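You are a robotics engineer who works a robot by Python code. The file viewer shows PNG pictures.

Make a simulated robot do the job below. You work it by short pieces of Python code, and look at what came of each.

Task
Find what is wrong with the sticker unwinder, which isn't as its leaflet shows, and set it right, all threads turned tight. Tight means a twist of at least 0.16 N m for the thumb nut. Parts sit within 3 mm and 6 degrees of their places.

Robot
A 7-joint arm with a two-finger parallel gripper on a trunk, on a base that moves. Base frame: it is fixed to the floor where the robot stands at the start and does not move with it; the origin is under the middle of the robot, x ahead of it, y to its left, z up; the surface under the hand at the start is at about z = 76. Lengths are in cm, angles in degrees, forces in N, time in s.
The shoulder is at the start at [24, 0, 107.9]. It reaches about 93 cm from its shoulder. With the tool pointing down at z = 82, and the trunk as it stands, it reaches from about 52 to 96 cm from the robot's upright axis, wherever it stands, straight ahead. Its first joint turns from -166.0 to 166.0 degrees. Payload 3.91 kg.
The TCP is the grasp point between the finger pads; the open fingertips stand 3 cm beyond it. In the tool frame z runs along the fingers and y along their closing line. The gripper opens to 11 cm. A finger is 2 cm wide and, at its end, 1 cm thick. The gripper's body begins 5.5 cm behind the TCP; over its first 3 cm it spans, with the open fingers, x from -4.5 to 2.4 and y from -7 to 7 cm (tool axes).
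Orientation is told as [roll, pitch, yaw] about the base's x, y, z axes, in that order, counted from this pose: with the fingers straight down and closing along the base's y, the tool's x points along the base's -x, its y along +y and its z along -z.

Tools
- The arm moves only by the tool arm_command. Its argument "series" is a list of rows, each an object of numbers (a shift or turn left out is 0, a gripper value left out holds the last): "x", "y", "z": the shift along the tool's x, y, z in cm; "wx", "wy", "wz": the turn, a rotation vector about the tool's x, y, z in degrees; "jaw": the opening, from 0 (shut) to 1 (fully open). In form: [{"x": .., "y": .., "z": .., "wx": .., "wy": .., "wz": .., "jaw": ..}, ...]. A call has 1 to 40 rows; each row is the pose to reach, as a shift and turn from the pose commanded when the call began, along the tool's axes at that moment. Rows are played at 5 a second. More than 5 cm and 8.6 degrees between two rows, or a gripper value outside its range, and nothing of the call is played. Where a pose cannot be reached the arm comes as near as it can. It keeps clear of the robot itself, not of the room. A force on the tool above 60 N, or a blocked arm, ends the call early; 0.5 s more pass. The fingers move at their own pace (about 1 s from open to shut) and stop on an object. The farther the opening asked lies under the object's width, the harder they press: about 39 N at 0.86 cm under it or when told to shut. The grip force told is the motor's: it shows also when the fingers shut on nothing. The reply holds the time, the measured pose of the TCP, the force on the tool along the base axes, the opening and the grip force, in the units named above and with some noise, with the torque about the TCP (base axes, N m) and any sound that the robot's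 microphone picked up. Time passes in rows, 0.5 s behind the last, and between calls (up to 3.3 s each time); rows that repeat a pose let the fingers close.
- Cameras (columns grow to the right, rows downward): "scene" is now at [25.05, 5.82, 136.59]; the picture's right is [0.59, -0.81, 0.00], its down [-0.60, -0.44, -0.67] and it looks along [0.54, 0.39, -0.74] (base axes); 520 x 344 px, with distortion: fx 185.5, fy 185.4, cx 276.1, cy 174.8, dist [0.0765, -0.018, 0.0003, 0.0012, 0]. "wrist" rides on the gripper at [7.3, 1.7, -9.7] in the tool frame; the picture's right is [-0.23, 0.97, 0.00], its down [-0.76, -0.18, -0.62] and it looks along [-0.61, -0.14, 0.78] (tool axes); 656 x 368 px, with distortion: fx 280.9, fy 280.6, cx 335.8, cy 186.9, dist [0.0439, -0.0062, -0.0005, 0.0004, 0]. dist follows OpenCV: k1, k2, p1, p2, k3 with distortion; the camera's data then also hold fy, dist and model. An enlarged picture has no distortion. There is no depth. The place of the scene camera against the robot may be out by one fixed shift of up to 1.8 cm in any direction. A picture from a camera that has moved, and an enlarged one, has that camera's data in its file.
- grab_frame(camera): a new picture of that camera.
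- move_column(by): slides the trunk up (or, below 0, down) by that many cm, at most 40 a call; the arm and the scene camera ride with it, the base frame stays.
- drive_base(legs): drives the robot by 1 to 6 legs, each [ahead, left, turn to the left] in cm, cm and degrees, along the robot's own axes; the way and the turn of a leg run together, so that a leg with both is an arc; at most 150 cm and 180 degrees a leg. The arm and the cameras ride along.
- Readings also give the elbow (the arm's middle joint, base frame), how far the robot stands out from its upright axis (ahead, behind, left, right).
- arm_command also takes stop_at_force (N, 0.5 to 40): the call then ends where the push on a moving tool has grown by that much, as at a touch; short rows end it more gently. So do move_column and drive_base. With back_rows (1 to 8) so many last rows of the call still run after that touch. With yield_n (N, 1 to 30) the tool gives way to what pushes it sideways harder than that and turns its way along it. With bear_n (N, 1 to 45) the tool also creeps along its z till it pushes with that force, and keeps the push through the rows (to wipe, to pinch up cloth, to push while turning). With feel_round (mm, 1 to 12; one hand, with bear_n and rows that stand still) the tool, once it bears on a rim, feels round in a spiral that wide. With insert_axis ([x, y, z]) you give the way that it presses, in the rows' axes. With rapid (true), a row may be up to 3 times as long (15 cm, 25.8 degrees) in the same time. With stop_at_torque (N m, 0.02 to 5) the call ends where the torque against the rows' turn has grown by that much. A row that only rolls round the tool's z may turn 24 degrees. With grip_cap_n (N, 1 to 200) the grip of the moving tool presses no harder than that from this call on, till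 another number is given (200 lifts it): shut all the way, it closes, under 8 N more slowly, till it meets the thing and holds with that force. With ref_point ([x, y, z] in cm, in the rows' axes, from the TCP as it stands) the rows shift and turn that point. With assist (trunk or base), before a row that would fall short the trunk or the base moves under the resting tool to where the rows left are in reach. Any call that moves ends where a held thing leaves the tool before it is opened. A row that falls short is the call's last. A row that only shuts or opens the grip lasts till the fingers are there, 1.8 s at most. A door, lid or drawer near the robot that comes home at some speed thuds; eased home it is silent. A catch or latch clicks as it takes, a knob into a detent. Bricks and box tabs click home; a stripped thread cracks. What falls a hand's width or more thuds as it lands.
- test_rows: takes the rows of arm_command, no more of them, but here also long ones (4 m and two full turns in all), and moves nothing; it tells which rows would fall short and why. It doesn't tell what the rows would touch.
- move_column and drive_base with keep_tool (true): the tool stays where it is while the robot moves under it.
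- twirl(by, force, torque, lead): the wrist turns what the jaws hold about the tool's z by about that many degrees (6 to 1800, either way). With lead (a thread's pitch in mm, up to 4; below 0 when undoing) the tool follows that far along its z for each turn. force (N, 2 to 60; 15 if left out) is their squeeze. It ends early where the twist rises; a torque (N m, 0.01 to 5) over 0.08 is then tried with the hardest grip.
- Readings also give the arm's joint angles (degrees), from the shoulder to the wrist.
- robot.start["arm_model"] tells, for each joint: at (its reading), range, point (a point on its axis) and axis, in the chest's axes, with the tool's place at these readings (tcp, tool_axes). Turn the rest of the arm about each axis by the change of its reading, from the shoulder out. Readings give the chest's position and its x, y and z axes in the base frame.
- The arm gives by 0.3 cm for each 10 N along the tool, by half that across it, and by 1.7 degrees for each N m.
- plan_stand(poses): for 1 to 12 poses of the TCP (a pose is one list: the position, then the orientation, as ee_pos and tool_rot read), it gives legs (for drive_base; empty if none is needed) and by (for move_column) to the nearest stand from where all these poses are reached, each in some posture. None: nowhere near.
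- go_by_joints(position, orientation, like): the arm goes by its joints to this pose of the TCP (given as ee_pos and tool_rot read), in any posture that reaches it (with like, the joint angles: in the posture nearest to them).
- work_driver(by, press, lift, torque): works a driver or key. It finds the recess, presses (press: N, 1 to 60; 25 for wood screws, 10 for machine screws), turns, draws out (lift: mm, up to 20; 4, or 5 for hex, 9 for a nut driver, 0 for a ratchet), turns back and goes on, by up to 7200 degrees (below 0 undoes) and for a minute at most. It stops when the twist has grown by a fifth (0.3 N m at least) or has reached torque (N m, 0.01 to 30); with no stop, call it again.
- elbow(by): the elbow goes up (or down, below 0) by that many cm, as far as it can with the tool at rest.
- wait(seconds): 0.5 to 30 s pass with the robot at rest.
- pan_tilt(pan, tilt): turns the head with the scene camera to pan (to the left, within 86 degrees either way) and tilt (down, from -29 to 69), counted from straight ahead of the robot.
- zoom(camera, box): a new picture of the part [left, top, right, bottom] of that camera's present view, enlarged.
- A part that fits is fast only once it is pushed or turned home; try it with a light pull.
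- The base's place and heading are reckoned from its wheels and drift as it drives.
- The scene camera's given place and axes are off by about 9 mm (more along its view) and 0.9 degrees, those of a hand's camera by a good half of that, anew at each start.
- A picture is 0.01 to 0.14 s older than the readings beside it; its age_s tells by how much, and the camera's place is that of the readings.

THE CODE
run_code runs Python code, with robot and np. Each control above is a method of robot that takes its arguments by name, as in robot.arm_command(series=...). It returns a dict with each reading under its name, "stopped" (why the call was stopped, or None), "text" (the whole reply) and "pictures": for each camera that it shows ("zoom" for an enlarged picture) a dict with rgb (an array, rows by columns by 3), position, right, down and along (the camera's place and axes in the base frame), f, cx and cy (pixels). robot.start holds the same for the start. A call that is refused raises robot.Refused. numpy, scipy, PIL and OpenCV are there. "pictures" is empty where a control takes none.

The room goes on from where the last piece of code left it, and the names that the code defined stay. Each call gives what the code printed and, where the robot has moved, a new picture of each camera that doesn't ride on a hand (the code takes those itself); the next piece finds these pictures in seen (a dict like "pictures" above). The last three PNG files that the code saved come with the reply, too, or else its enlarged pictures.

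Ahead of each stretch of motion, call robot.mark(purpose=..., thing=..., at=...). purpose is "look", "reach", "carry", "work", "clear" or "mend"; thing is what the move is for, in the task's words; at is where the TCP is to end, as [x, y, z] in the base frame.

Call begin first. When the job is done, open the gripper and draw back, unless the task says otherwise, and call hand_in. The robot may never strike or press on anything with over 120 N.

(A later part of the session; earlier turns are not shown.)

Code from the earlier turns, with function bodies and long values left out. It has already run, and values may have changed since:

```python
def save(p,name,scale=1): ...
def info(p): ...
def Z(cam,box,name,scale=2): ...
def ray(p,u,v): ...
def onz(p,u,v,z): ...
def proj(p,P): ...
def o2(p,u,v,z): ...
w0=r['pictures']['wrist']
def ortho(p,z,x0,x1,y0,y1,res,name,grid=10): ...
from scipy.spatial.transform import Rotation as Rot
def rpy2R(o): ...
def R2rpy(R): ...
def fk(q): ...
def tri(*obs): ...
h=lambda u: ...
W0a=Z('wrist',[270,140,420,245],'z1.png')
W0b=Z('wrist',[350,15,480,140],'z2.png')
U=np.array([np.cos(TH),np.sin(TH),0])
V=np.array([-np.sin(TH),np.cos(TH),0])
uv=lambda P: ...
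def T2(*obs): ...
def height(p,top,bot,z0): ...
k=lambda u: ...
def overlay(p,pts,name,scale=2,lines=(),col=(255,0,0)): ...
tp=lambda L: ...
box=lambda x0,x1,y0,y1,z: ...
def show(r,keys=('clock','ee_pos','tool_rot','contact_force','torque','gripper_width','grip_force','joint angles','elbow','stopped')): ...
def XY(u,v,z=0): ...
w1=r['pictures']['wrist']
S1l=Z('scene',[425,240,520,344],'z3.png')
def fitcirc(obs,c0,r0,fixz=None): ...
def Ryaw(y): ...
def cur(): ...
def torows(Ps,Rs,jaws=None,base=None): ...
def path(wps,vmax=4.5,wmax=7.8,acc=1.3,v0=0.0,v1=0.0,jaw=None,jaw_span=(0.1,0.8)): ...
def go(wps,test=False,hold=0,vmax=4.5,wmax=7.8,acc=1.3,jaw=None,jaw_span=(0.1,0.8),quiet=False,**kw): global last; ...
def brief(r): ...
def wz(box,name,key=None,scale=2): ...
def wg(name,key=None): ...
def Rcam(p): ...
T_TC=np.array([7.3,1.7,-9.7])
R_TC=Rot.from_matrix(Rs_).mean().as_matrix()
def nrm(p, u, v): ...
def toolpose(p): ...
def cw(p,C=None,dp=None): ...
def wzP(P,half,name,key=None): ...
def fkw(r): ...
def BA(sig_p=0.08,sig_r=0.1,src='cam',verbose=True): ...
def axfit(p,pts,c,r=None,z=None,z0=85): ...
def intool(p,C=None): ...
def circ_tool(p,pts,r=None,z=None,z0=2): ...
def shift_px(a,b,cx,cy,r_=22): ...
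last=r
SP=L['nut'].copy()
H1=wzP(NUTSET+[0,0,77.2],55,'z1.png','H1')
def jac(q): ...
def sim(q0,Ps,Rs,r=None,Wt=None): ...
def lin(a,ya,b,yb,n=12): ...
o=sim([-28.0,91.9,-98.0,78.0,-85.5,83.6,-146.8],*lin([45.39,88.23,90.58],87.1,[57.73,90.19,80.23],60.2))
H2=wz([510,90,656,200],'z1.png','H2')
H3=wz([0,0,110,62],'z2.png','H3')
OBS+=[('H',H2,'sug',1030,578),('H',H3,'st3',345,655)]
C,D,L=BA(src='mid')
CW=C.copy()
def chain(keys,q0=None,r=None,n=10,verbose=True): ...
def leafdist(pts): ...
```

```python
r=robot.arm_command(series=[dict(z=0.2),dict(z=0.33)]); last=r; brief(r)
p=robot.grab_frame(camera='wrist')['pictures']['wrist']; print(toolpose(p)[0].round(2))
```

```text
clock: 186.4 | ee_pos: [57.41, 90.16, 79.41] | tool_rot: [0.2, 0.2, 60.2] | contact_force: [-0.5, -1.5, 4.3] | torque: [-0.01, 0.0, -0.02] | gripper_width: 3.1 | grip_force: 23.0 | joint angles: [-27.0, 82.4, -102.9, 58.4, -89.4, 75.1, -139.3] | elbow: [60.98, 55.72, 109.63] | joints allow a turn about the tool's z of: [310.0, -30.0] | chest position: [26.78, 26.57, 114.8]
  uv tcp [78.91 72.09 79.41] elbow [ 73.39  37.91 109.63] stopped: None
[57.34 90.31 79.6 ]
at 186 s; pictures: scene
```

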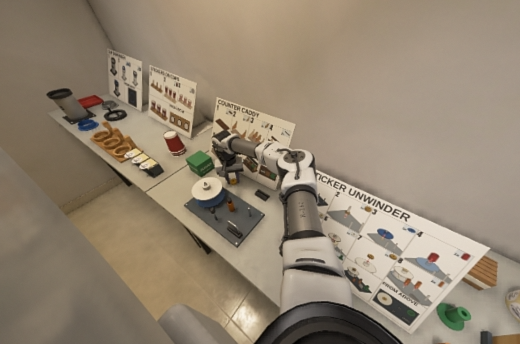

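```python
def midpose():
    p=robot.grab_frame(camera='wrist')['pictures']['wrist']; e,Rt=toolpose(p)
    return (e+np.array(last['ee_pos']))/2, Rot.from_matrix([Rt,rpy2R(last['tool_rot'])]).mean().as_matrix()
_cur_ee=lambda: (np.array(last['ee_pos'],float), rpy2R(last['tool_rot']))
cur=midpose
def go(wps,test=False,hold=0,vmax=4.5,wmax=7.8,acc=1.3,jaw=None,jaw_span=(0.1,0.8),quiet=False,pre=(),post=(),v0=0.0,v1=0.0,**kw):
    global last
    Qs,Rs,jaws=path(wps,vmax=vmax,wmax=wmax,acc=acc,jaw=jaw,jaw_span=jaw_span,v0=v0,v1=v1)
    rows=torows(Qs[:,:3],Rs,jaws); rows+= [dict(rows[-1]) for _ in range(hold)]
    rows=list(pre)+rows+[{**rows[-1],**x} for x in post]
    if test:
        o=sim(last['joint angles'],Qs[:,:3],Rs)
        for q,x in zip(Qs,o): print(uv(q[:3]),round(q[3],1),'q',x[0].round(0),'elb',uv(x[1][3]).round(0),'leaf',round(leafdist(x[1]),1))
        print(len(rows),robot.test_rows(series=rows)['text']); return
    r=robot.arm_command(series=rows,**kw); last=r
    if not quiet: brief(r)
    return r
NUTPOSE=midpose(); print(NUTPOSE[0])
at=lambda P,z: np.array([P[0],P[1],z],float)
robot.mark(purpose='clear',thing='thumb nut',at=[57.4,90.2,86])
r=robot.arm_command(series=[dict(jaw=0.42)]); last=r
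robot.mark(purpose='reach',thing='white top disc',at=[45.3,88.1,87.8])
wp=[(at(NUTPOSE[0],85),60),(XY(77.5,72.2,90.5),57),(XY(71,72.9,93),50),(at(SP,92),45)]
r=go(wp,vmax=3.5,acc=1.0)
r=robot.elbow(by=6); last=r; brief(r)
I1=wzP(at(SP,86.5),55,'z1.png','I1'); Iw=wg('w.png','Iw'); print(midpose()[0].round(2))
```

```text
[57.37258606 90.23306141 79.50342119]
clock: 190.1 | ee_pos: [45.22, 88.11, 91.85] | tool_rot: [-0.3, 0.0, 44.5] | contact_force: [0.7, -0.5, 0.1] | torque: [0.01, 0.02, 0.0] | gripper_width: 4.62 | grip_force: 0.1 | joint angles: [-27.5, 93.8, -98.4, 79.7, -84.8, 82.9, -103.2] | elbow: [60.86, 55.98, 116.53] | joints allow a turn about the tool's z of: [280.0, -60.0] | chest position: [26.8, 26.6, 114.79]
  uv tcp [66.61 73.29 91.85] elbow [ 73.34  38.19 116.53] stopped: None
clock: 191.2 | ee_pos: [45.23, 88.11, 91.84] | tool_rot: [-0.3, 0.1, 44.5] | contact_force: [0.0, -0.6, 0.3] | torque: [-0.03, 0.0, 0.01] | gripper_width: 4.62 | grip_force: 0.0 | joint angles: [-30.4, 104.3, -112.3, 79.7, -71.1, 71.9, -105.5] | elbow: [59.18, 56.35, 122.56] | chest position: [26.83, 26.58, 114.98]
  uv tcp [66.62 73.29 91.84] elbow [ 71.82  38.99 122.56] stopped: None
[45.18 88.12 91.78]
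at 191 s; pictures: scene, z1.png, w.png
```

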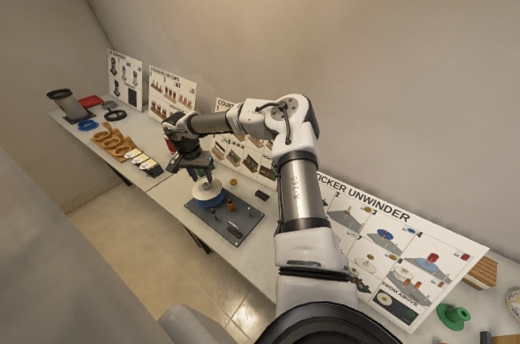

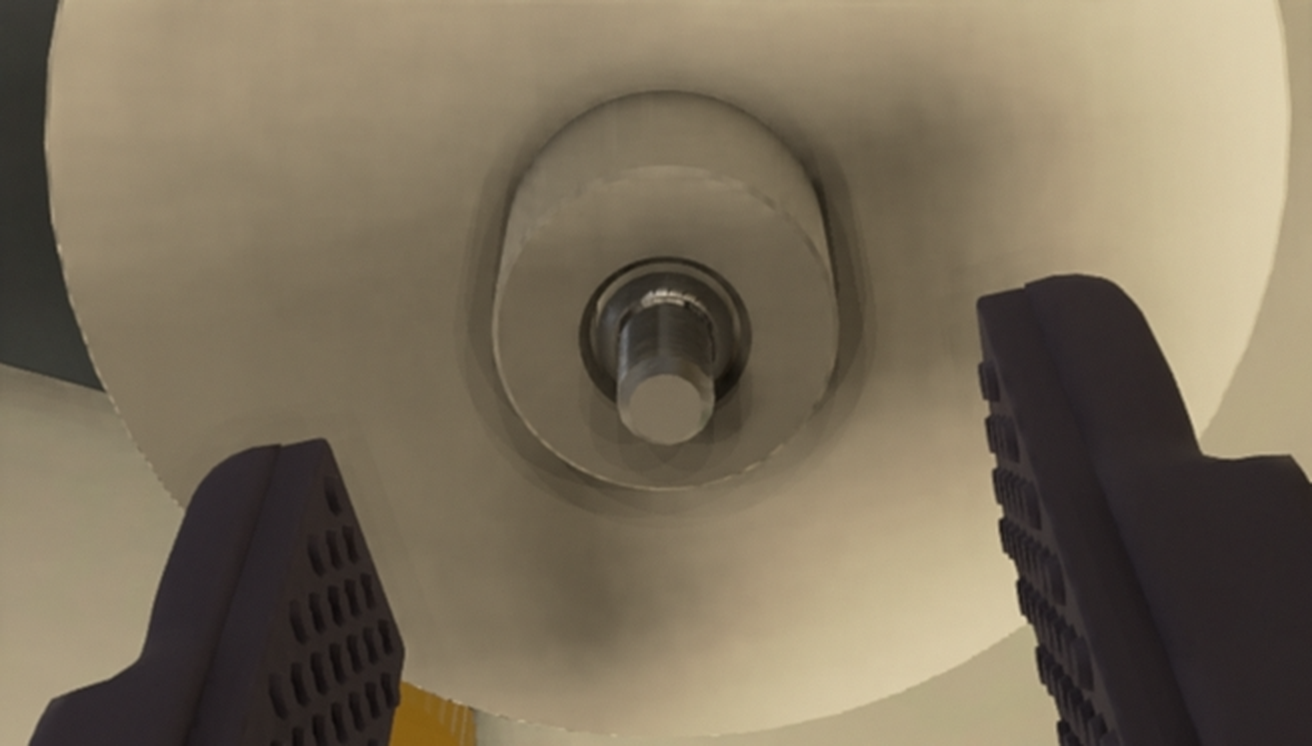

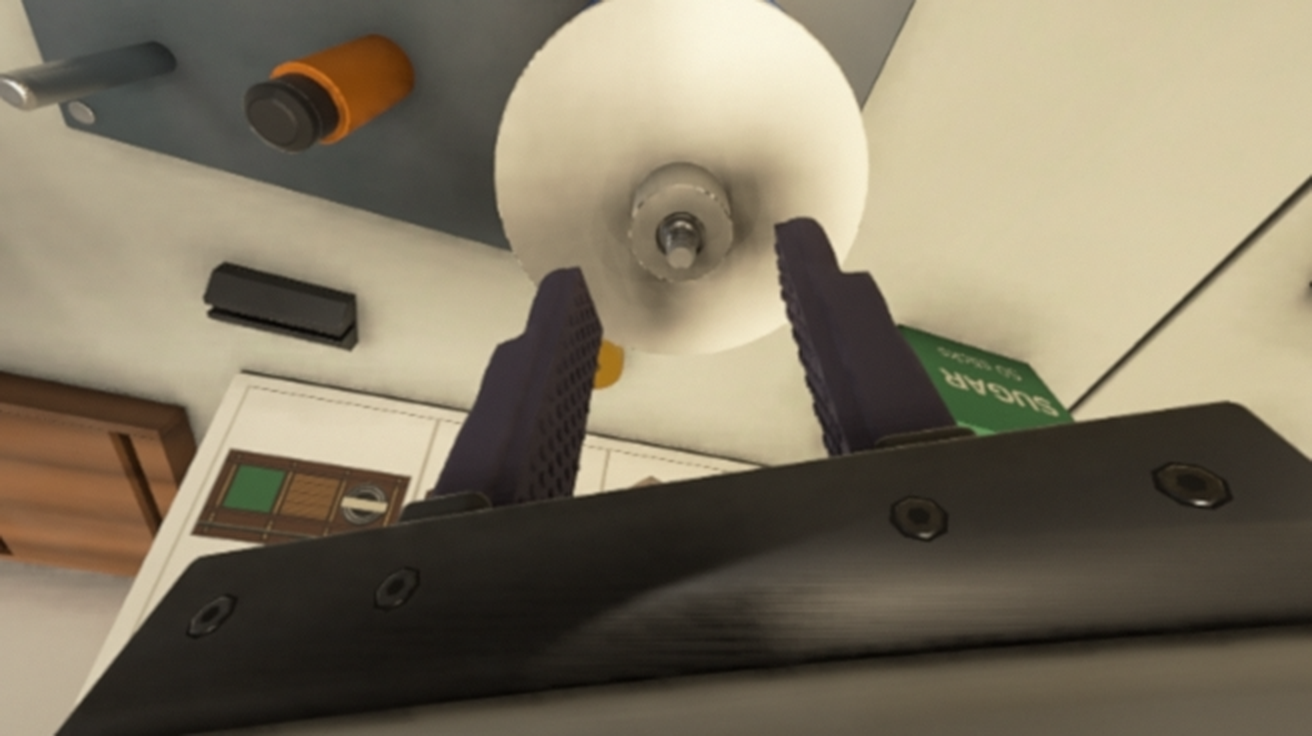

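```python
i1=cw(I1)
print('stud',o2(i1,665,408,87.45),'hubtop',axfit(i1,[(493,330),(838,325),(665,490),(665,165),(545,445),(785,445)],SP),'hub base',axfit(i1,[(665,91),(560,135),(775,135)],SP,r=1.45),'bore',axfit(i1,[(579,335),(751,333),(665,257)],SP,z=86.2))
print('disc',axfit(i1,[(46,120),(1290,130),(670,738),(105,392),(1205,450),(400,682),(1025,627)],SP))
r=go([(at(SP,87.85),45)],vmax=1.5,acc=0.6,jaw=0.38,post=[dict(jaw=0)],grip_cap_n=25)
J1=wzP(at(SP,86.5),55,'z1.png','J1'); print(midpose()[0].round(2))
```

```text
stud [45.16 88.08 87.45] hubtop (array([85.78,  1.51]), np.float64(0.045)) hub base (array([83.75]), np.float64(0.043)) bore (array([0.81]), np.float64(0.093))
disc (array([83.85,  5.81]), np.float64(0.133))
clock: 193.7 | ee_pos: [45.46, 88.14, 87.83] | tool_rot: [0.1, 0.1, 45.0] | contact_force: [0.1, -0.5, -0.7] | torque: [-0.01, -0.02, 0.0] | gripper_width: 2.91 | grip_force: 23.3 | joint angles: [-30.8, 100.7, -114.1, 78.9, -73.7, 69.0, -105.8] | elbow: [59.3, 57.07, 120.23] | joints allow a turn about the tool's z of: [290.0, -60.0] | chest position: [26.82, 26.58, 114.98]
  uv tcp [66.85 73.25 87.83] elbow [ 72.12  39.65 120.23] stopped: None
[45.45 88.2  87.85]
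at 194 s; pictures: scene, z1.png
```

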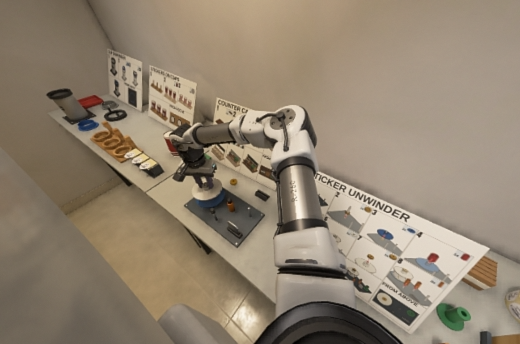

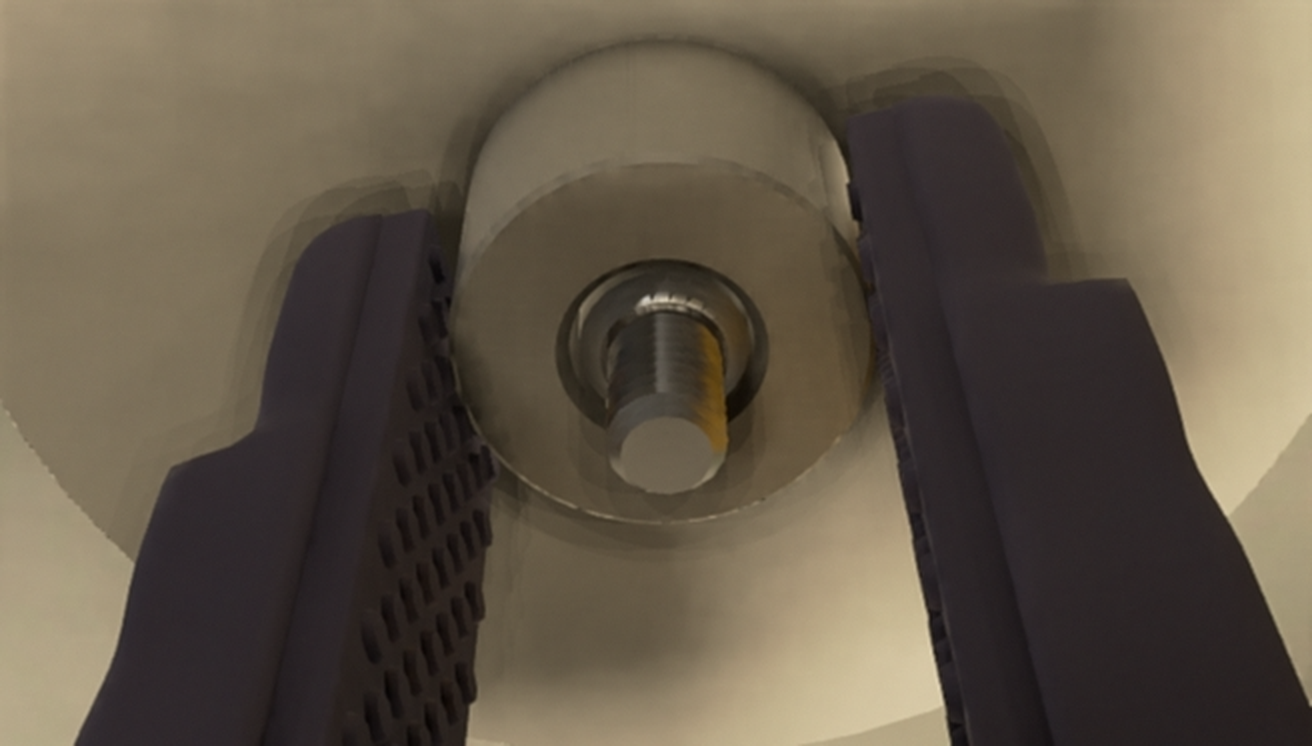

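```python
print('hub top in tool',circ_tool(J1,[(453,330),(665,521),(660,160),(510,476),(830,450),(530,198),(790,195)],r=1.5))
print('stud top in tool',circ_tool(J1,[(621,455),(716,453),(668,417),(668,492)],r=0.3,z0=0.4))
DISCSET=XY(60.2,42.3)
robot.mark(purpose='carry',thing='white top disc: set it aside on the table',at=[float(DISCSET[0]),float(DISCSET[1]),80.3])
p0=midpose()[0]
r=go([(p0+[0,0,4.2],45)],vmax=1.0,acc=0.4,v1=0.8)
wp=[(XY(66,70,93.5),43),(XY(61.5,50,93),30),(XY(60.3,43,89.5),26),(XY(60.2,42.3,82.6),25)]
go(wp,test=True,vmax=3.5,acc=0.9)
Sj=Z('scene',[180,150,240,215],'z3.png')
```

```text
hub top in tool (array([-0.081, -0.043,  2.081]), np.float64(0.035))
stud top in tool (array([0.041, 0.021, 0.613]), np.float64(0.008))
clock: 195.6 | ee_pos: [45.31, 88.06, 91.89] | tool_rot: [0.1, 0.1, 45.0] | contact_force: [1.1, -0.1, -0.3] | torque: [-0.01, 0.01, -0.01] | gripper_width: 2.91 | grip_force: 22.6 | joint angles: [-29.7, 104.0, -111.4, 80.2, -71.6, 72.1, -105.9] | elbow: [59.14, 56.18, 122.41] | joints allow a turn about the tool's z of: [290.0, -60.0] | chest position: [26.81, 26.58, 114.98]
  uv tcp [66.69 73.22 91.89] elbow [ 71.73  38.83 122.41] stopped: None
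[66.54 72.73 92.23] 44.7 q [ -29.  105. -111.   82.  -72.   72. -105.] elb [ 72.  38. 123.] leaf 20.7
[66.31 71.55 92.99] 44.0 q [ -27.  106. -111.   85.  -71.   72. -103.] elb [ 72.  37. 124.] leaf 21.1
[65.87 69.38 93.5 ] 42.6 q [ -24.  108. -110.   90.  -71.   71. -100.] elb [ 73.  36. 125.] leaf 21.4
[65.18 66.27 93.48] 40.6 q [ -20.  110. -110.   98.  -72.   69.  -95.] elb [ 74.  33. 126.] leaf 21.6
[64.41 62.88 93.44] 38.3 q [ -16.  112. -110.  105.  -72.   66.  -90.] elb [ 74.  31. 127.] leaf 21.7
[63.62 59.49 93.37] 36.1 q [ -12.  114. -109.  112.  -73.   64.  -85.] elb [ 75.  28. 129.] leaf 21.8
[62.83 56.11 93.28] 33.9 q [  -8.  116. -109.  119.  -74.   62.  -81.] elb [ 75.  26. 130.] leaf 22.0
[62.07 52.71 93.14] 31.7 q [  -3.  118. -109.  126.  -75.   60.  -77.] elb [ 75.  24. 131.] leaf 22.2
[61.37 49.32 92.93] 29.6 q [   1.  120. -108.  132.  -77.   58.  -73.] elb [ 75.  21. 132.] leaf 22.4
[60.79 46.04 91.94] 27.8 q [   5.  121. -109.  137.  -80.   55.  -69.] elb [ 74.  19. 133.] leaf 22.3
[60.34 43.24 89.99] 26.2 q [   7.  121. -113.  141.  -86.   52.  -65.] elb [ 75.  18. 132.] leaf 21.7
[60.23 42.53 86.9 ] 25.4 q [   4.  118. -119.  141.  -93.   51.  -60.] elb [ 76.  19. 130.] leaf 20.0
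[60.21 42.35 84.58] 25.1 q [   3.  115. -123.  140.  -98.   50.  -57.] elb [ 76.  20. 128.] leaf 18.5
[60.2  42.3  83.15] 25.0 q [   2.  113. -125.  140. -101.   50.  -55.] elb [ 77.  20. 127.] leaf 17.6
[60.2 42.3 82.6] 25.0 q [   1.  112. -126.  139. -102.   50.  -55.] elb [ 77.  21. 127.] leaf 17.3
15 every row is in reach
at 196 s; pictures: scene, z3.png
```

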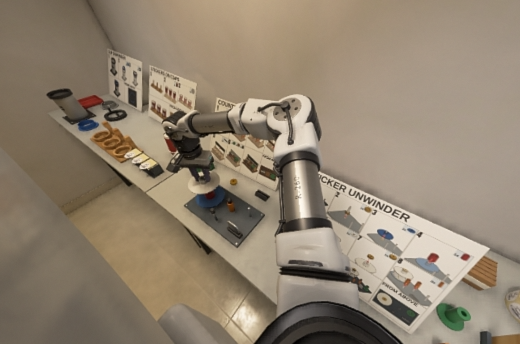

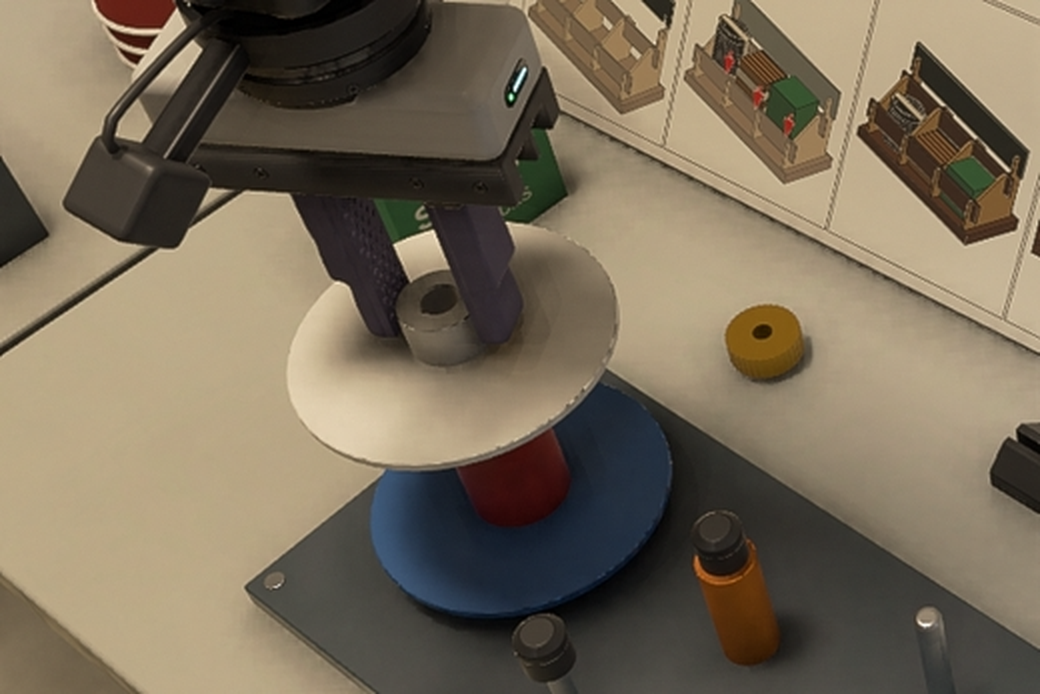

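```python
K1=wzP(at(SP,90),55,None,'K1')
p0=midpose()[0]
wp=[(p0+[0,0,1.4],45),(XY(65.8,69,94.3),42),(XY(61.5,50,93),30),(XY(60.3,43,89.5),26),(XY(60.2,42.3,82.3),25)]
r=go(wp,vmax=3.5,acc=0.9)
Lw=wg('w.png','Lw')
Sl=Z('scene',[180,150,260,215],'z3.png')
```

```text
clock: 199.2 | ee_pos: [47.38, 56.7, 82.13] | tool_rot: [0.0, -0.2, 25.3] | contact_force: [0.1, -0.3, -0.5] | torque: [0.02, -0.01, -0.01] | gripper_width: 2.91 | grip_force: 23.0 | joint angles: [7.9, 101.8, -119.5, 138.9, -105.2, 61.9, -58.6] | elbow: [71.55, 36.51, 120.49] | joints allow a turn about the tool's z of: [250.0, -120.0] | chest position: [26.8, 26.67, 114.87]
  uv tcp [60.51 42.4  82.13] elbow [ 78.59  16.61 120.49] stopped: None
at 199 s; pictures: scene, w.png, z3.png
```

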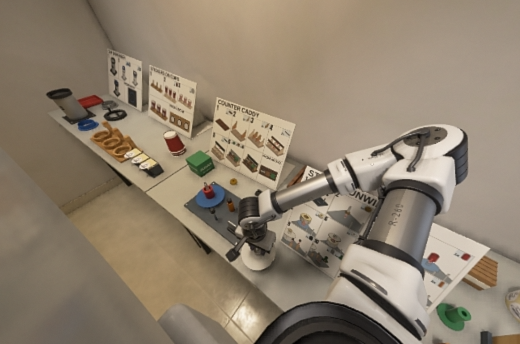

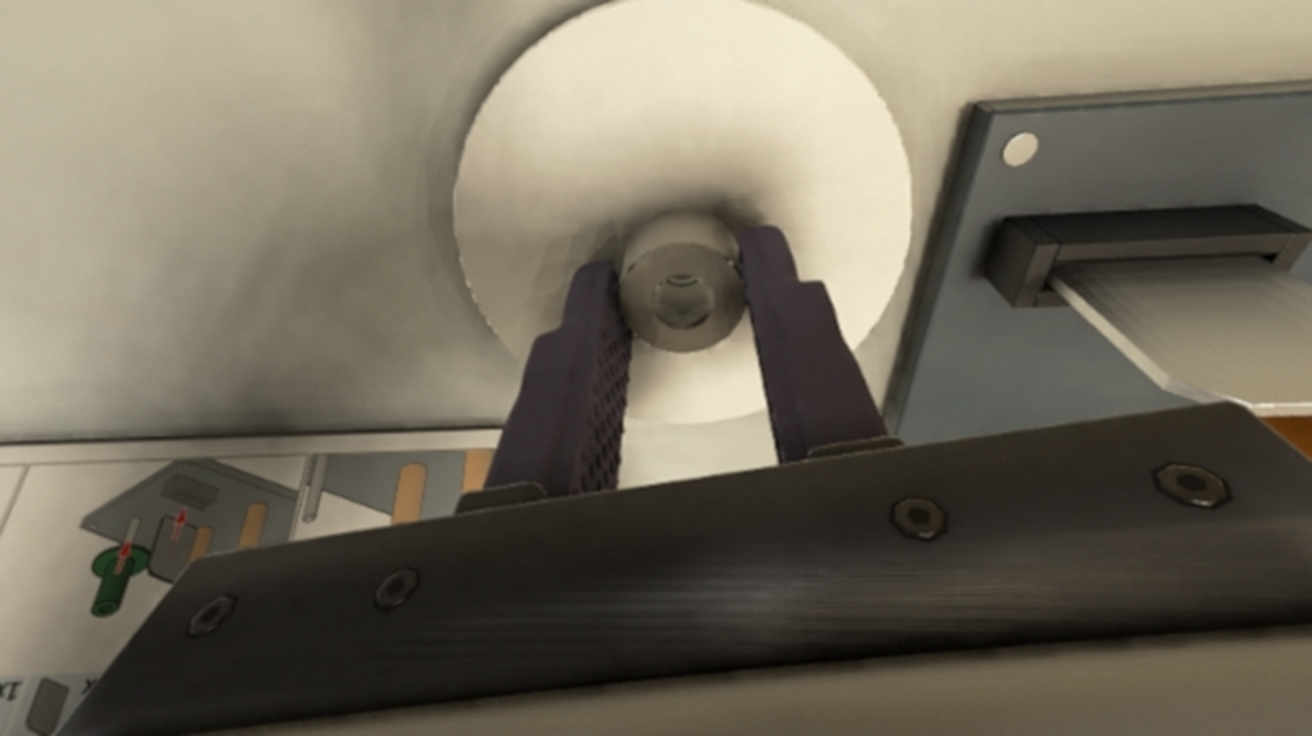

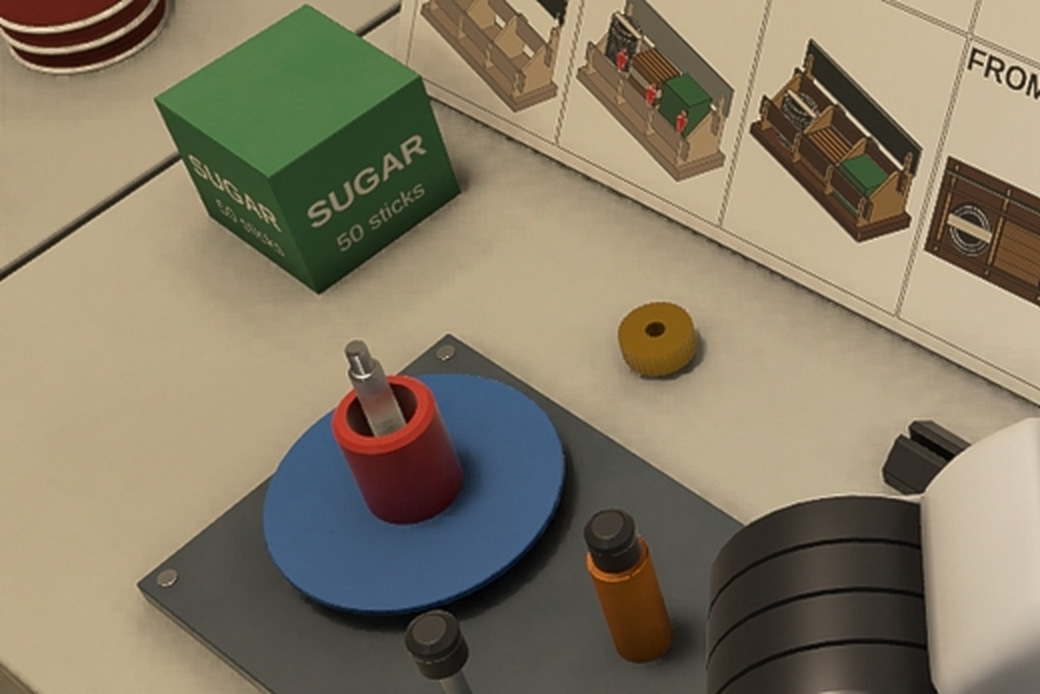

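```python
L2=wz([470,35,656,160],'z2.png','L2')
r=go([(XY(60.3,42.3,79.4),25)],vmax=0.35,acc=0.3,stop_at_force=3.5)
DISCPOSE=midpose(); print(DISCPOSE[0].round(2))
M1=wzP(at(DISCPOSE[0],78.4),55,'z1.png','M1')
```

```text
clock: 201.6 | ee_pos: [47.31, 56.71, 80.18] | tool_rot: [0.0, -0.2, 25.3] | contact_force: [0.3, 0.6, -0.2] | torque: [-0.02, 0.01, -0.02] | gripper_width: 2.91 | grip_force: 23.1 | joint angles: [7.0, 99.6, -122.4, 137.4, -108.5, 61.3, -58.0] | elbow: [71.85, 36.76, 118.96] | joints allow a turn about the tool's z of: [260.0, -120.0] | chest position: [26.79, 26.66, 114.87] | stopped in row 9: the force on the tool changed by as much as was asked; the commanded pose now lies on the row's line, as far along as the tool got
  uv tcp [60.45 42.43 80.18] elbow [ 78.95  16.77 118.96] stopped: stopped in row 9: the force on the tool changed by as much as was asked; the commanded pose now lies on the row's line, as far along as the tool got
[47.31 56.67 80.17]
at 202 s; pictures: scene, z2.png, z1.png
```

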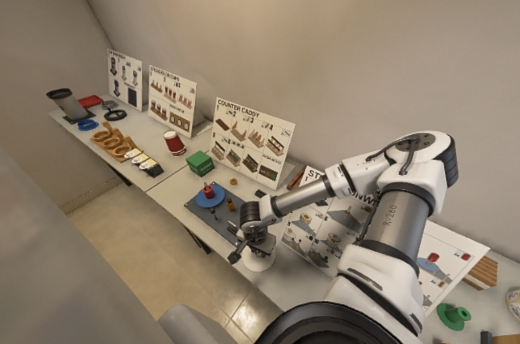

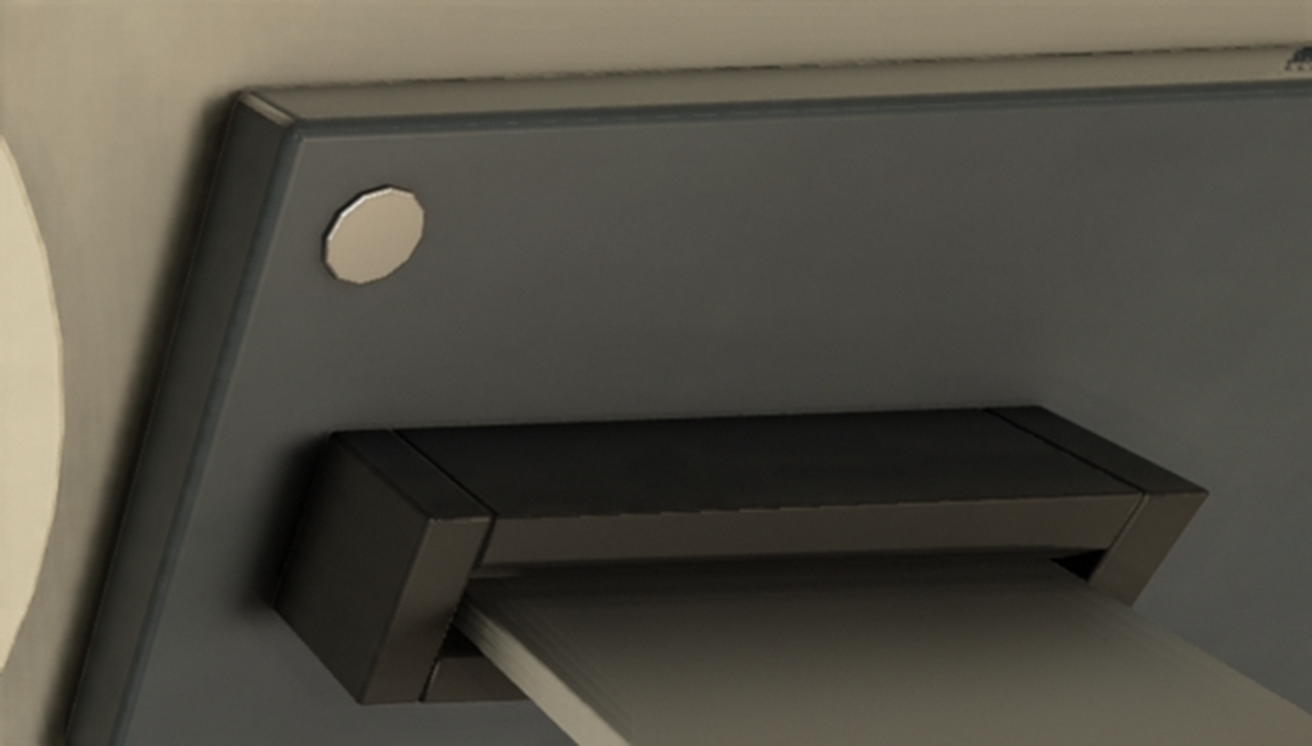

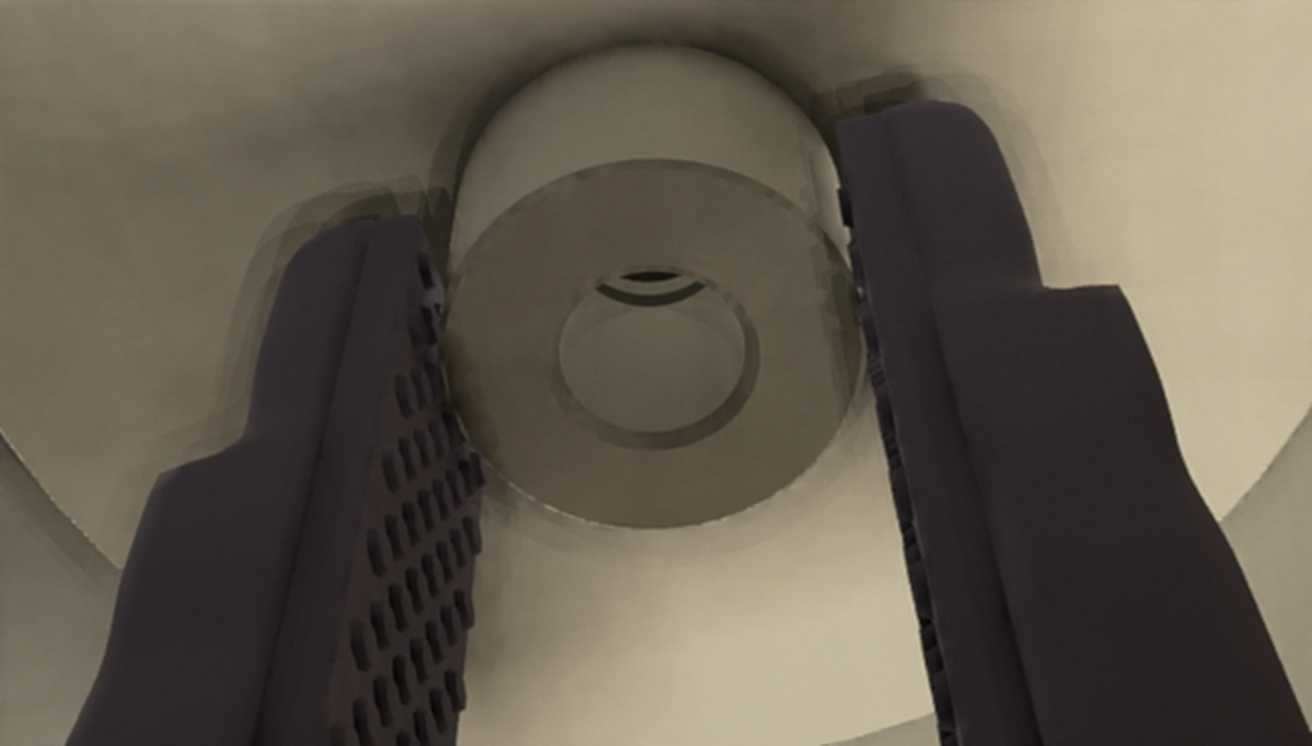

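```python
print('hub in tool',circ_tool(M1,[(443,335),(655,528),(655,158),(505,488),(820,460),(520,200),(785,197)],r=1.5))
wa,wb,w1c=cw(W0a),cw(W0b),cw(w1)
print('roll top',fitcirc([(wa,[(470,555),(846,545),(660,688),(665,420),(530,460),(790,455),(530,645),(790,640)]),(w1c,[(85,255),(130,224),(222,295),(180,328),(110,297),(190,245)])],[95,-2,81],4.9))
print('roll centre',T2((wa,658,560),(w1c,155,279)))
print('roll bottom near edge',axfit(wa,[(660,304),(560,325),(770,325)],tri((wa,h(658),h(560)),(w1c,h(155),h(279)))[0],r=4.9,z0=76))
print('block near-right bottom',uv(o2(wa,995,270,76.2)),'top',T2((wa,1113,627),(w1c,301,327)),T2((wa,1033,420),(w1c,251,249)))
print('strip2 end top',T2((wa,258,562),(w1c,55,243)),'strip1 (z=82)',uv(o2(wa,378,516,82)),uv(o2(wa,378,516,80)))
print('leaflet corner',T2((w1c,130,228),(S1l,641,55)))
print('orange',height(wb,(586,175),(544,121),76.2),'green',height(wb,(631,637),(591,543),76.5))
w0c=cw(w0)
print('leaflet foot',uv(o2(w0c,875,17,76.2)),'rack corners',uv(o2(wb,382,718,77.5)),uv(o2(wb,70,55,76.2)))
for z in (90,91,92,93): print('peaks',z,uv(o2(wa,802,325,z)),uv(o2(wa,420,470,z)))
```

```text
hub in tool (array([ 0.015, -0.009,  1.948]), np.float64(0.045))
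roll top (array([95.79, -3.11, 80.68,  5.08]), array([ 91.68, -27.95,  80.68]), np.float64(0.76))
roll centre (array([95.59, -3.12, 80.89]), array([ 91.48, -27.91,  80.89]), array([0.16, 0.16]))
roll bottom near edge (array([76.3]), np.float64(0.186))
block near-right bottom [ 90.52 -17.31  76.2 ] top (array([99.5 ,  8.27, 82.07]), array([ 98.22, -17.94,  82.07]), array([0.21, 0.21])) (array([91.98,  6.95, 81.79]), array([ 90.61, -17.25,  81.79]), array([0.26, 0.26]))
strip2 end top (array([ 95.19, -14.34,  77.47]), array([ 88.17, -38.64,  77.47]), array([1.13, 1.13])) strip1 (z=82) [ 85.94 -33.07  82.  ] [ 87.48 -34.24  80.  ]
leaflet corner (array([ 79.81,  19.86, 103.44]), array([ 82.23,  -1.62, 103.44]), array([0.03, 0.03]))
orange (array([68.24,  9.78, 76.2 ]), array([68.25,  9.77, 81.38])) green (array([78.23,  9.94, 76.5 ]), array([78.25,  9.87, 81.89]))
leaflet foot [68.06 -2.79 76.2 ] rack corners [ 79.64 -17.45  77.5 ] [ 62.29 -16.99  76.2 ]
peaks 90 [ 79.37 -19.02  90.  ] [ 79.13 -27.03  90.  ]
peaks 91 [ 78.62 -18.77  91.  ] [ 78.39 -26.48  91.  ]
peaks 92 [ 77.86 -18.5   92.  ] [ 77.63 -25.95  92.  ]
peaks 93 [ 77.11 -18.25  93.  ] [ 76.89 -25.41  93.  ]
at 202 s; pictures: none, as the robot has not moved
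```

```python
def boxpts(x0,x1,y0,y1,z0,z1,s=0.8):
    g=lambda a,b: np.linspace(a,b,max(2,int(abs(b-a)/s)+2))
    X,Y,Zz=np.meshgrid(g(x0,x1),g(y0,y1),g(z0,z1),indexing='ij'); P=np.stack([X.ravel(),Y.ravel(),Zz.ravel()],1)
    m=np.isclose(P,[x0,y0,z0]).any(1)|np.isclose(P,[x1,y1,z1]).any(1); return P[m]
def cylpts(r,z0,z1,c=(0,0),s=0.8):
    a=np.linspace(0,2*np.pi,max(12,int(2*np.pi*r/s)),endpoint=False); zs=np.linspace(z0,z1,max(2,int(abs(z1-z0)/s)+2))
    P=[[c[0]+r*np.cos(t),c[1]+r*np.sin(t),z] for t in a for z in zs]
    P+=[[c[0]+rr*np.cos(t),c[1]+rr*np.sin(t),z] for t in a for z in (z0,z1) for rr in np.arange(0,r,s)]
    return np.array(P)
def hand(w,held=None):
    H=[boxpts(-1,1,s*w/2,s*(w/2+1),1,3) for s in(1,-1)]+[boxpts(-1.1,1.1,s*w/2,s*(w/2+1.7),-5.5,1) for s in(1,-1)]
    yb=max(5.9,w/2+1.6); H+=[boxpts(-4.5,2.4,-yb,yb,-10.5,-5.5),cylpts(5,-15,-10.5),cylpts(6.5,-27,-15,s=1.5)]
    cam=boxpts(-1.7,1.7,-1.7,1.7,-3.3,0.2)@R_TC.T+T_TC+CW[:3]; H.append(cam)
    if held is not None: H.append(held)
    return np.vstack(H)
from scipy.spatial import cKDTree
def quad(a,b,c,d,s=0.6):
    a,b,c,d=map(np.array,(a,b,c,d)); n=int(np.linalg.norm(b-a)/s)+2; m=int(np.linalg.norm(d-a)/s)+2
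    return np.array([(a*(1-i)+b*i)*(1-j)+(d*(1-i)+c*i)*j for i in np.linspace(0,1,n) for j in np.linspace(0,1,m)])
def mkobs(LV=-2.6,PV=-18.5):
    O={'leaflet':np.vstack([quad((68,LV,76.2),(67.6,39.5,76.2),(82.2,39.5,103.6),(82.3,LV+0.6,103.6)),quad((82.3,LV+.6,103.6),(82.2,39.5,103.6),(88,39.5,76.2),(88,LV,76.2))]),
     'rack':np.vstack([quad((63,v_,76),(76,v_,76),(76,v_,88),(63,v_,83)) for v_ in(PV,PV-3.6,PV-7.3,PV-11)]+[quad((74,v_,76),(79,v_,76),(79,v_,92.5),(74,v_,92.5)) for v_ in(PV,PV-7.3)]+[quad((62,PV+1.5,76),(80,PV+1.5,76),(80,PV+1.5,78.5),(62,PV+1.5,78.5))]),
     'block':boxpts(90.5,98.3,-17.9,-9,76,82),'strips':boxpts(58,88,-45,-33,76,82,1.2),'wall':quad((107,-50,76),(107,100,76),(107,100,140),(107,-50,140),1.5),
     'caddyleaf':quad((85.5,53,76),(85.3,98,76),(100,98,103.6),(100,53,103.6),1)}
    return {k_:cKDTree(v_) for k_,v_ in O.items()}
OB=mkobs()
def clear(P,R,H):
    W=H@R.T+P; Q=np.stack([W@U,W@V,W[:,2]],1); return {k_:round(float(t.query(Q)[0].min()),1) for k_,t in OB.items()}
def check(wps,w,held=None,**kw):
    Qs,Rs,_=path(wps,**kw); H=hand(w,held); o=sim(last['joint angles'],Qs[:,:3],Rs)
    for q,R,x in zip(Qs,Rs,o):
        c=clear(q[:3],R,H); k_=min(c,key=c.get); print(uv(q[:3]).round(1),round(q[3]),'q',x[0].round(0),'elb',uv(x[1][3]).round(0),'armleaf',round(leafdist(x[1])),k_,c[k_])
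    print(len(Qs),robot.test_rows(series=torows(Qs[:,:3],Rs)[:40])['text'])
wp=[(XY(60.6,42.3,87),24),(XY(65,38,100),10),(XY(74,21,109.5),-20),(XY(81.5,1,111),-48),(XY(89,-16,106),-68),(XY(91.5,-24.5,97),-75)]
check(wp,11)
print(clear(XY(91.5,-27.9,81),Ryaw(-75),hand(11)))
```

```text
[60.4 42.4 81. ] 25 q [   7.  100. -121.  138. -107.   62.  -58.] elb [ 79.  17. 120.] armleaf 13 leaflet 5.4
[60.5 42.4 83.1] 25 q [   8.  103. -118.  139. -104.   62.  -59.] elb [ 78.  16. 121.] armleaf 15 leaflet 6.3
[60.6 42.3 86.5] 24 q [  11.  106. -113.  141.  -97.   63.  -60.] elb [ 78.  15. 124.] armleaf 17 leaflet 7.9
[61.2 41.8 90.7] 22 q [  15.  111. -105.  143.  -89.   64.  -63.] elb [ 76.  13. 127.] armleaf 20 leaflet 9.6
[62.4 40.6 94.8] 18 q [ 22. 114. -98. 143. -81.  66. -65.] elb [ 75.  10. 129.] armleaf 22 leaflet 10.8
[64.2 38.9 98.5] 13 q [ 29. 117. -90. 143. -73.  69. -68.] elb [ 72.   6. 131.] armleaf 23 leaflet 11.5
[ 66.1  36.5 101.7] 6 q [ 38. 118. -84. 142. -67.  72. -70.] elb [ 70.   2. 132.] armleaf 24 leaflet 10.6
[ 68.   33.5 104.3] 0 q [ 47. 118. -79. 141. -63.  75. -72.] elb [ 67.  -2. 133.] armleaf 25 leaflet 9.2
[ 69.8  30.  106.5] -6 q [ 55. 118. -75. 139. -61.  79. -74.] elb [ 64.  -5. 132.] armleaf 26 leaflet 8.0
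[ 71.6  26.3 108.1] -12 q [ 62. 117. -72. 137. -59.  82. -77.] elb [ 60.  -8. 132.] armleaf 27 leaflet 6.7
[ 73.4  22.4 109.2] -18 q [ 69. 116. -71. 135. -59.  84. -79.] elb [ 57. -10. 132.] armleaf 27 leaflet 5.2
[ 75.1  18.4 109.8] -24 q [ 74. 115. -72. 132. -60.  86. -80.] elb [ 55. -11. 131.] armleaf 27 leaflet 3.9
[ 76.7  14.2 110.3] -30 q [ 79. 114. -73. 128. -61.  88. -82.] elb [ 52. -13. 130.] armleaf 27 leaflet 3.7
[ 78.2  10.  110.7] -36 q [ 82. 113. -74. 124. -62.  89. -84.] elb [ 51. -13. 130.] armleaf 27 leaflet 4.1
[ 79.6   5.8 110.9] -42 q [ 84. 113. -76. 119. -63.  90. -85.] elb [ 49. -14. 130.] armleaf 27 leaflet 4.5
[ 81.2   1.7 111. ] -47 q [ 85. 112. -78. 114. -65.  91. -87.] elb [ 49. -14. 129.] armleaf 28 leaflet 5.5
[ 83.   -2.4 110.7] -52 q [ 85. 112. -81. 108. -66.  92. -88.] elb [ 49. -14. 129.] armleaf 27 leaflet 6.5
[ 84.8  -6.4 109.9] -57 q [ 84. 111. -84. 101. -68.  92. -90.] elb [ 50. -14. 128.] armleaf 27 leaflet 6.8
[ 86.6 -10.2 108.6] -62 q [ 82. 109. -87.  94. -70.  92. -91.] elb [ 51. -14. 127.] armleaf 26 leaflet 8.8
[ 88.2 -14.  107. ] -66 q [ 80. 108. -90.  86. -72.  91. -93.] elb [ 52. -15. 126.] armleaf 26 wall 11.0
[ 89.6 -17.7 104.9] -70 q [ 78. 105. -93.  79. -74.  90. -95.] elb [ 54. -15. 124.] armleaf 26 wall 9.9
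[ 90.5 -20.7 101.9] -72 q [ 75. 102. -95.  72. -77.  89. -97.] elb [ 55. -15. 122.] armleaf 25 rack 8.3
[ 91.1 -22.8  99.4] -74 q [ 74. 100. -97.  67. -78.  87. -99.] elb [ 56. -14. 121.] armleaf 25 rack 7.1
[ 91.4 -24.   97.7] -75 q [  73.   98.  -98.   64.  -79.   87. -100.] elb [ 57. -14. 120.] armleaf 24 rack 6.3
[ 91.5 -24.5  97. ] -75 q [  72.   98.  -98.   63.  -79.   86. -101.] elb [ 57. -14. 119.] armleaf 24 rack 6.2
25 every row is in reach
{'leaflet': 16.7, 'rack': 5.4, 'block': 7.4, 'strips': 4.0, 'wall': 8.3, 'caddyleaf': 70.5}
at 202 s; pictures: scene
```

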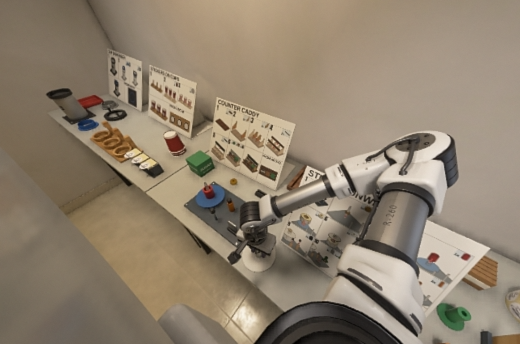

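```python
robot.mark(purpose='clear',thing='white top disc',at=[47.3,56.7,87])
r=robot.arm_command(series=[dict(jaw=0.42)]); last=r
robot.mark(purpose='reach',thing='sticker roll',at=[95.6,-3.1,81.0])
wp=[(XY(60.6,42.3,87),24),(XY(65,38,100),10),(XY(74,21,110),-20),(XY(81.5,1,111.3),-48),(XY(89,-16,106),-68),(XY(91.4,-25,97),-74),(XY(91.5,-27.3,89.5),-75)]
r=go(wp,jaw=1.0,jaw_span=(0.2,1))
Nw=wg('w.png','Nw'); N1=wzP(XY(91.5,-27.9,80),90,'z1.png','N1'); print(midpose()[0].round(2))
```

```text
clock: 208.0 | ee_pos: [95.2, -2.89, 89.65] | tool_rot: [-0.1, 0.0, -75.0] | contact_force: [0.8, 0.5, 0.1] | torque: [0.0, 0.01, -0.02] | gripper_width: 10.97 | grip_force: 0.0 | joint angles: [71.1, 87.8, -94.7, 55.3, -89.3, 85.0, -105.9] | elbow: [59.61, 1.09, 113.2] | joints allow a turn about the tool's z of: [280.0, -60.0] | chest position: [26.81, 26.66, 114.9]
  uv tcp [ 91.16 -27.59  89.65] elbow [ 57.84 -14.48 113.2 ] stopped: None
[95.12 -2.97 89.64]
at 208 s; pictures: scene, w.png, z1.png
```

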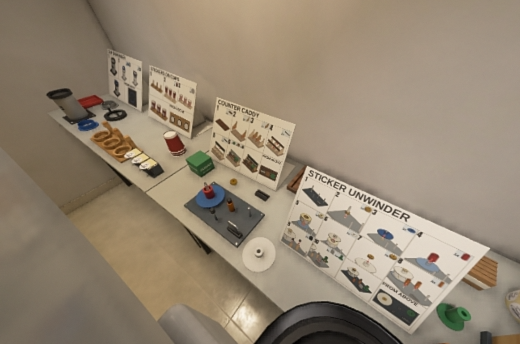

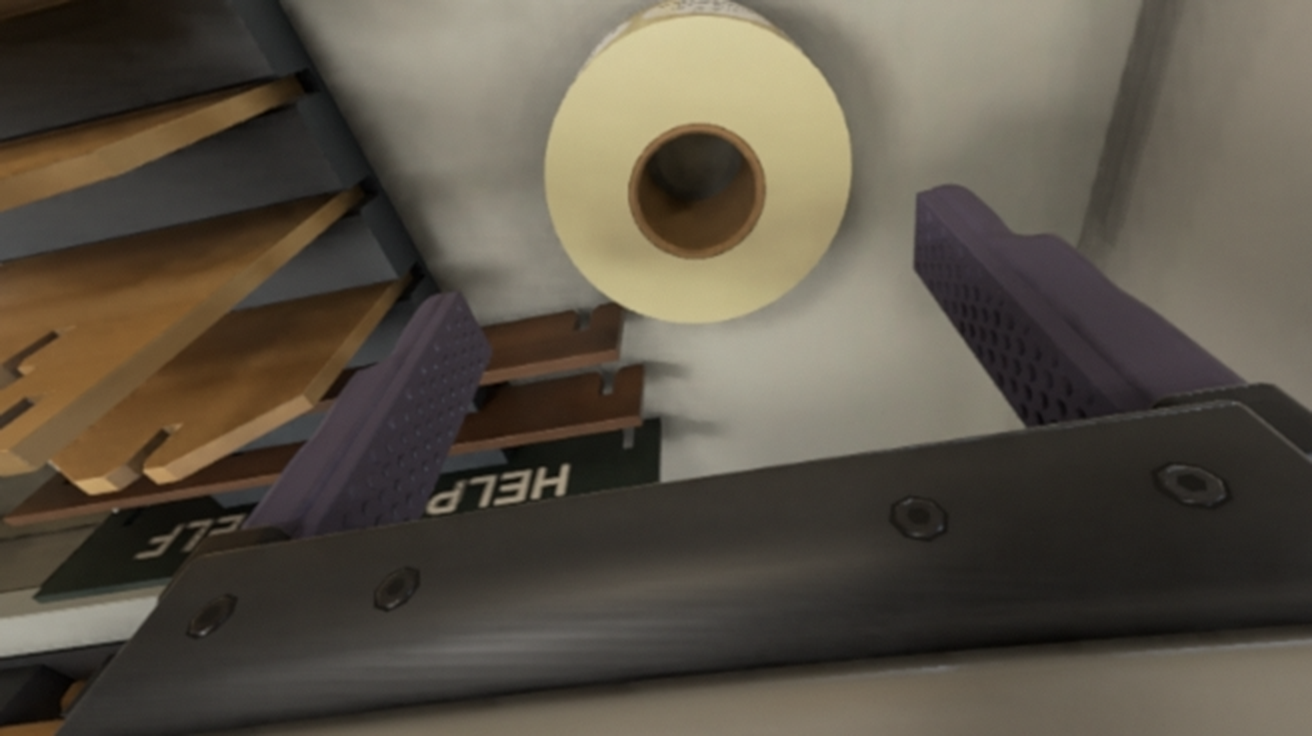

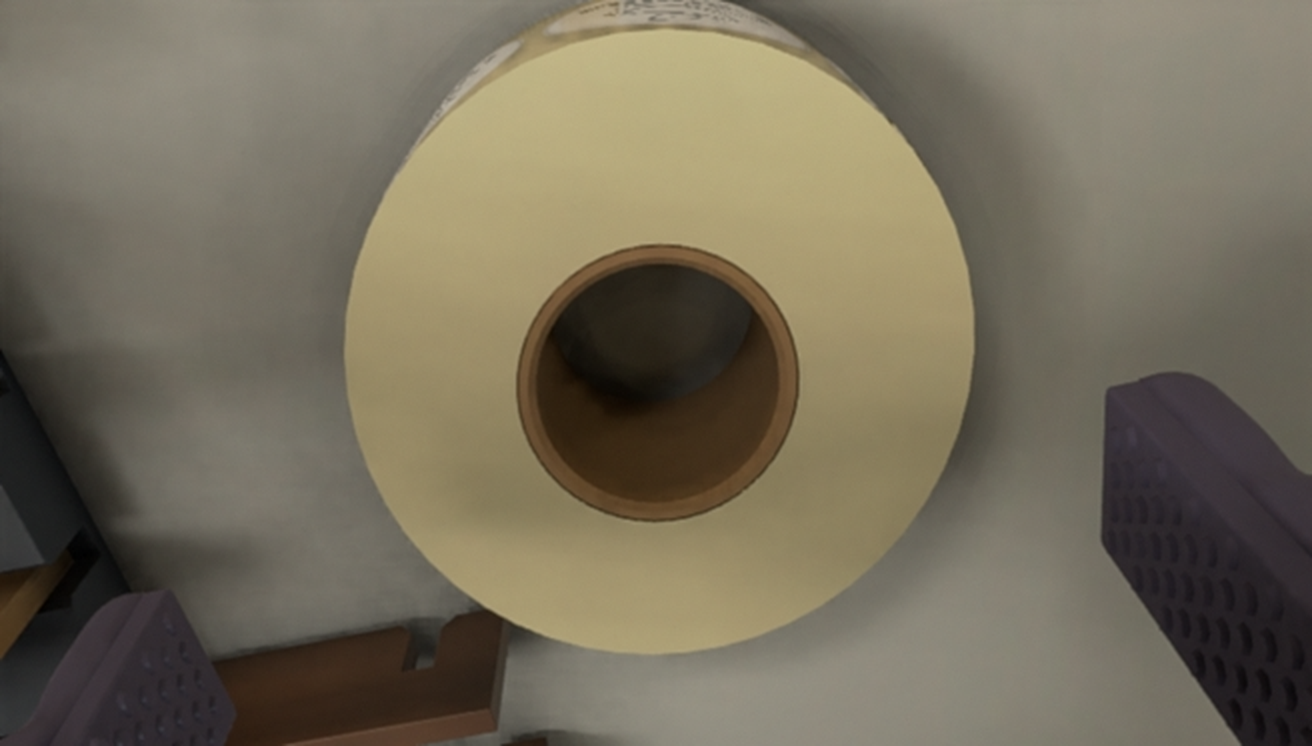

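```python
n1=cw(N1)
rim=[(345,345),(974,335),(660,654),(665,29),(420,555),(880,562),(430,137),(890,122)]
core=[(517,382),(799,380),(657,521),(660,244)]
for z in (80.6,81,81.4): print(z,fitcirc([(n1,rim)],[95.6,-3,z],5,fixz=z),fitcirc([(n1,core)],[95.6,-3,z],2,fixz=z)[0],fitcirc([(n1,[(538,382),(778,380),(657,501),(660,265)])],[95.6,-3,z],2,fixz=z)[0])
print('with old views',fitcirc([(n1,rim),(wa,[(470,555),(846,545),(660,688),(665,420)])],[95.6,-3,81],5))
print(T2((n1,658,384),(wa,658,560),(w1c,155,279)))
# bottom of the bore (far side) lies on the table
for z in (80.6,81,81.4):
    c=fitcirc([(n1,core)],[95.6,-3,z],2,fixz=z)[0]; rr=fitcirc([(n1,[(538,382),(778,380),(657,501),(660,265)])],[95.6,-3,z],2,fixz=z)[0][3]
    print(z,axfit(n1,[(655,402),(590,383),(720,378)],c,r=rr,z0=76))
print(toolpose(N1)[0])
```

```text
80.6 (array([95.58, -3.25, 80.6 ,  5.05]), array([ 91.43, -28.04,  80.6 ]), np.float64(0.04)) [95.57 -3.22 80.6   2.28] [95.57 -3.18 80.6   1.94]
81 (array([95.56, -3.1 , 81.  ,  4.94]), array([ 91.45, -27.88,  81.  ]), np.float64(0.04)) [95.55 -3.07 81.    2.23] [95.55 -3.03 81.    1.9 ]
81.4 (array([95.53, -2.94, 81.4 ,  4.83]), array([ 91.47, -27.73,  81.4 ]), np.float64(0.03)) [95.53 -2.91 81.4   2.18] [95.53 -2.87 81.4   1.86]
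with old views (array([95.56, -3.07, 81.19,  4.91]), array([ 91.46, -27.86,  81.19]), np.float64(0.1))
(array([95.56, -3.04, 80.92]), array([ 91.47, -27.83,  80.92]), array([0.09, 0.19, 0.14]))
80.6 (array([76.15]), np.float64(0.055))
81 (array([76.63]), np.float64(0.054))
81.4 (array([77.13]), np.float64(0.052))
[95.04658816 -3.04351437 89.63672784]
at 208 s; pictures: none, as the robot has not moved
```

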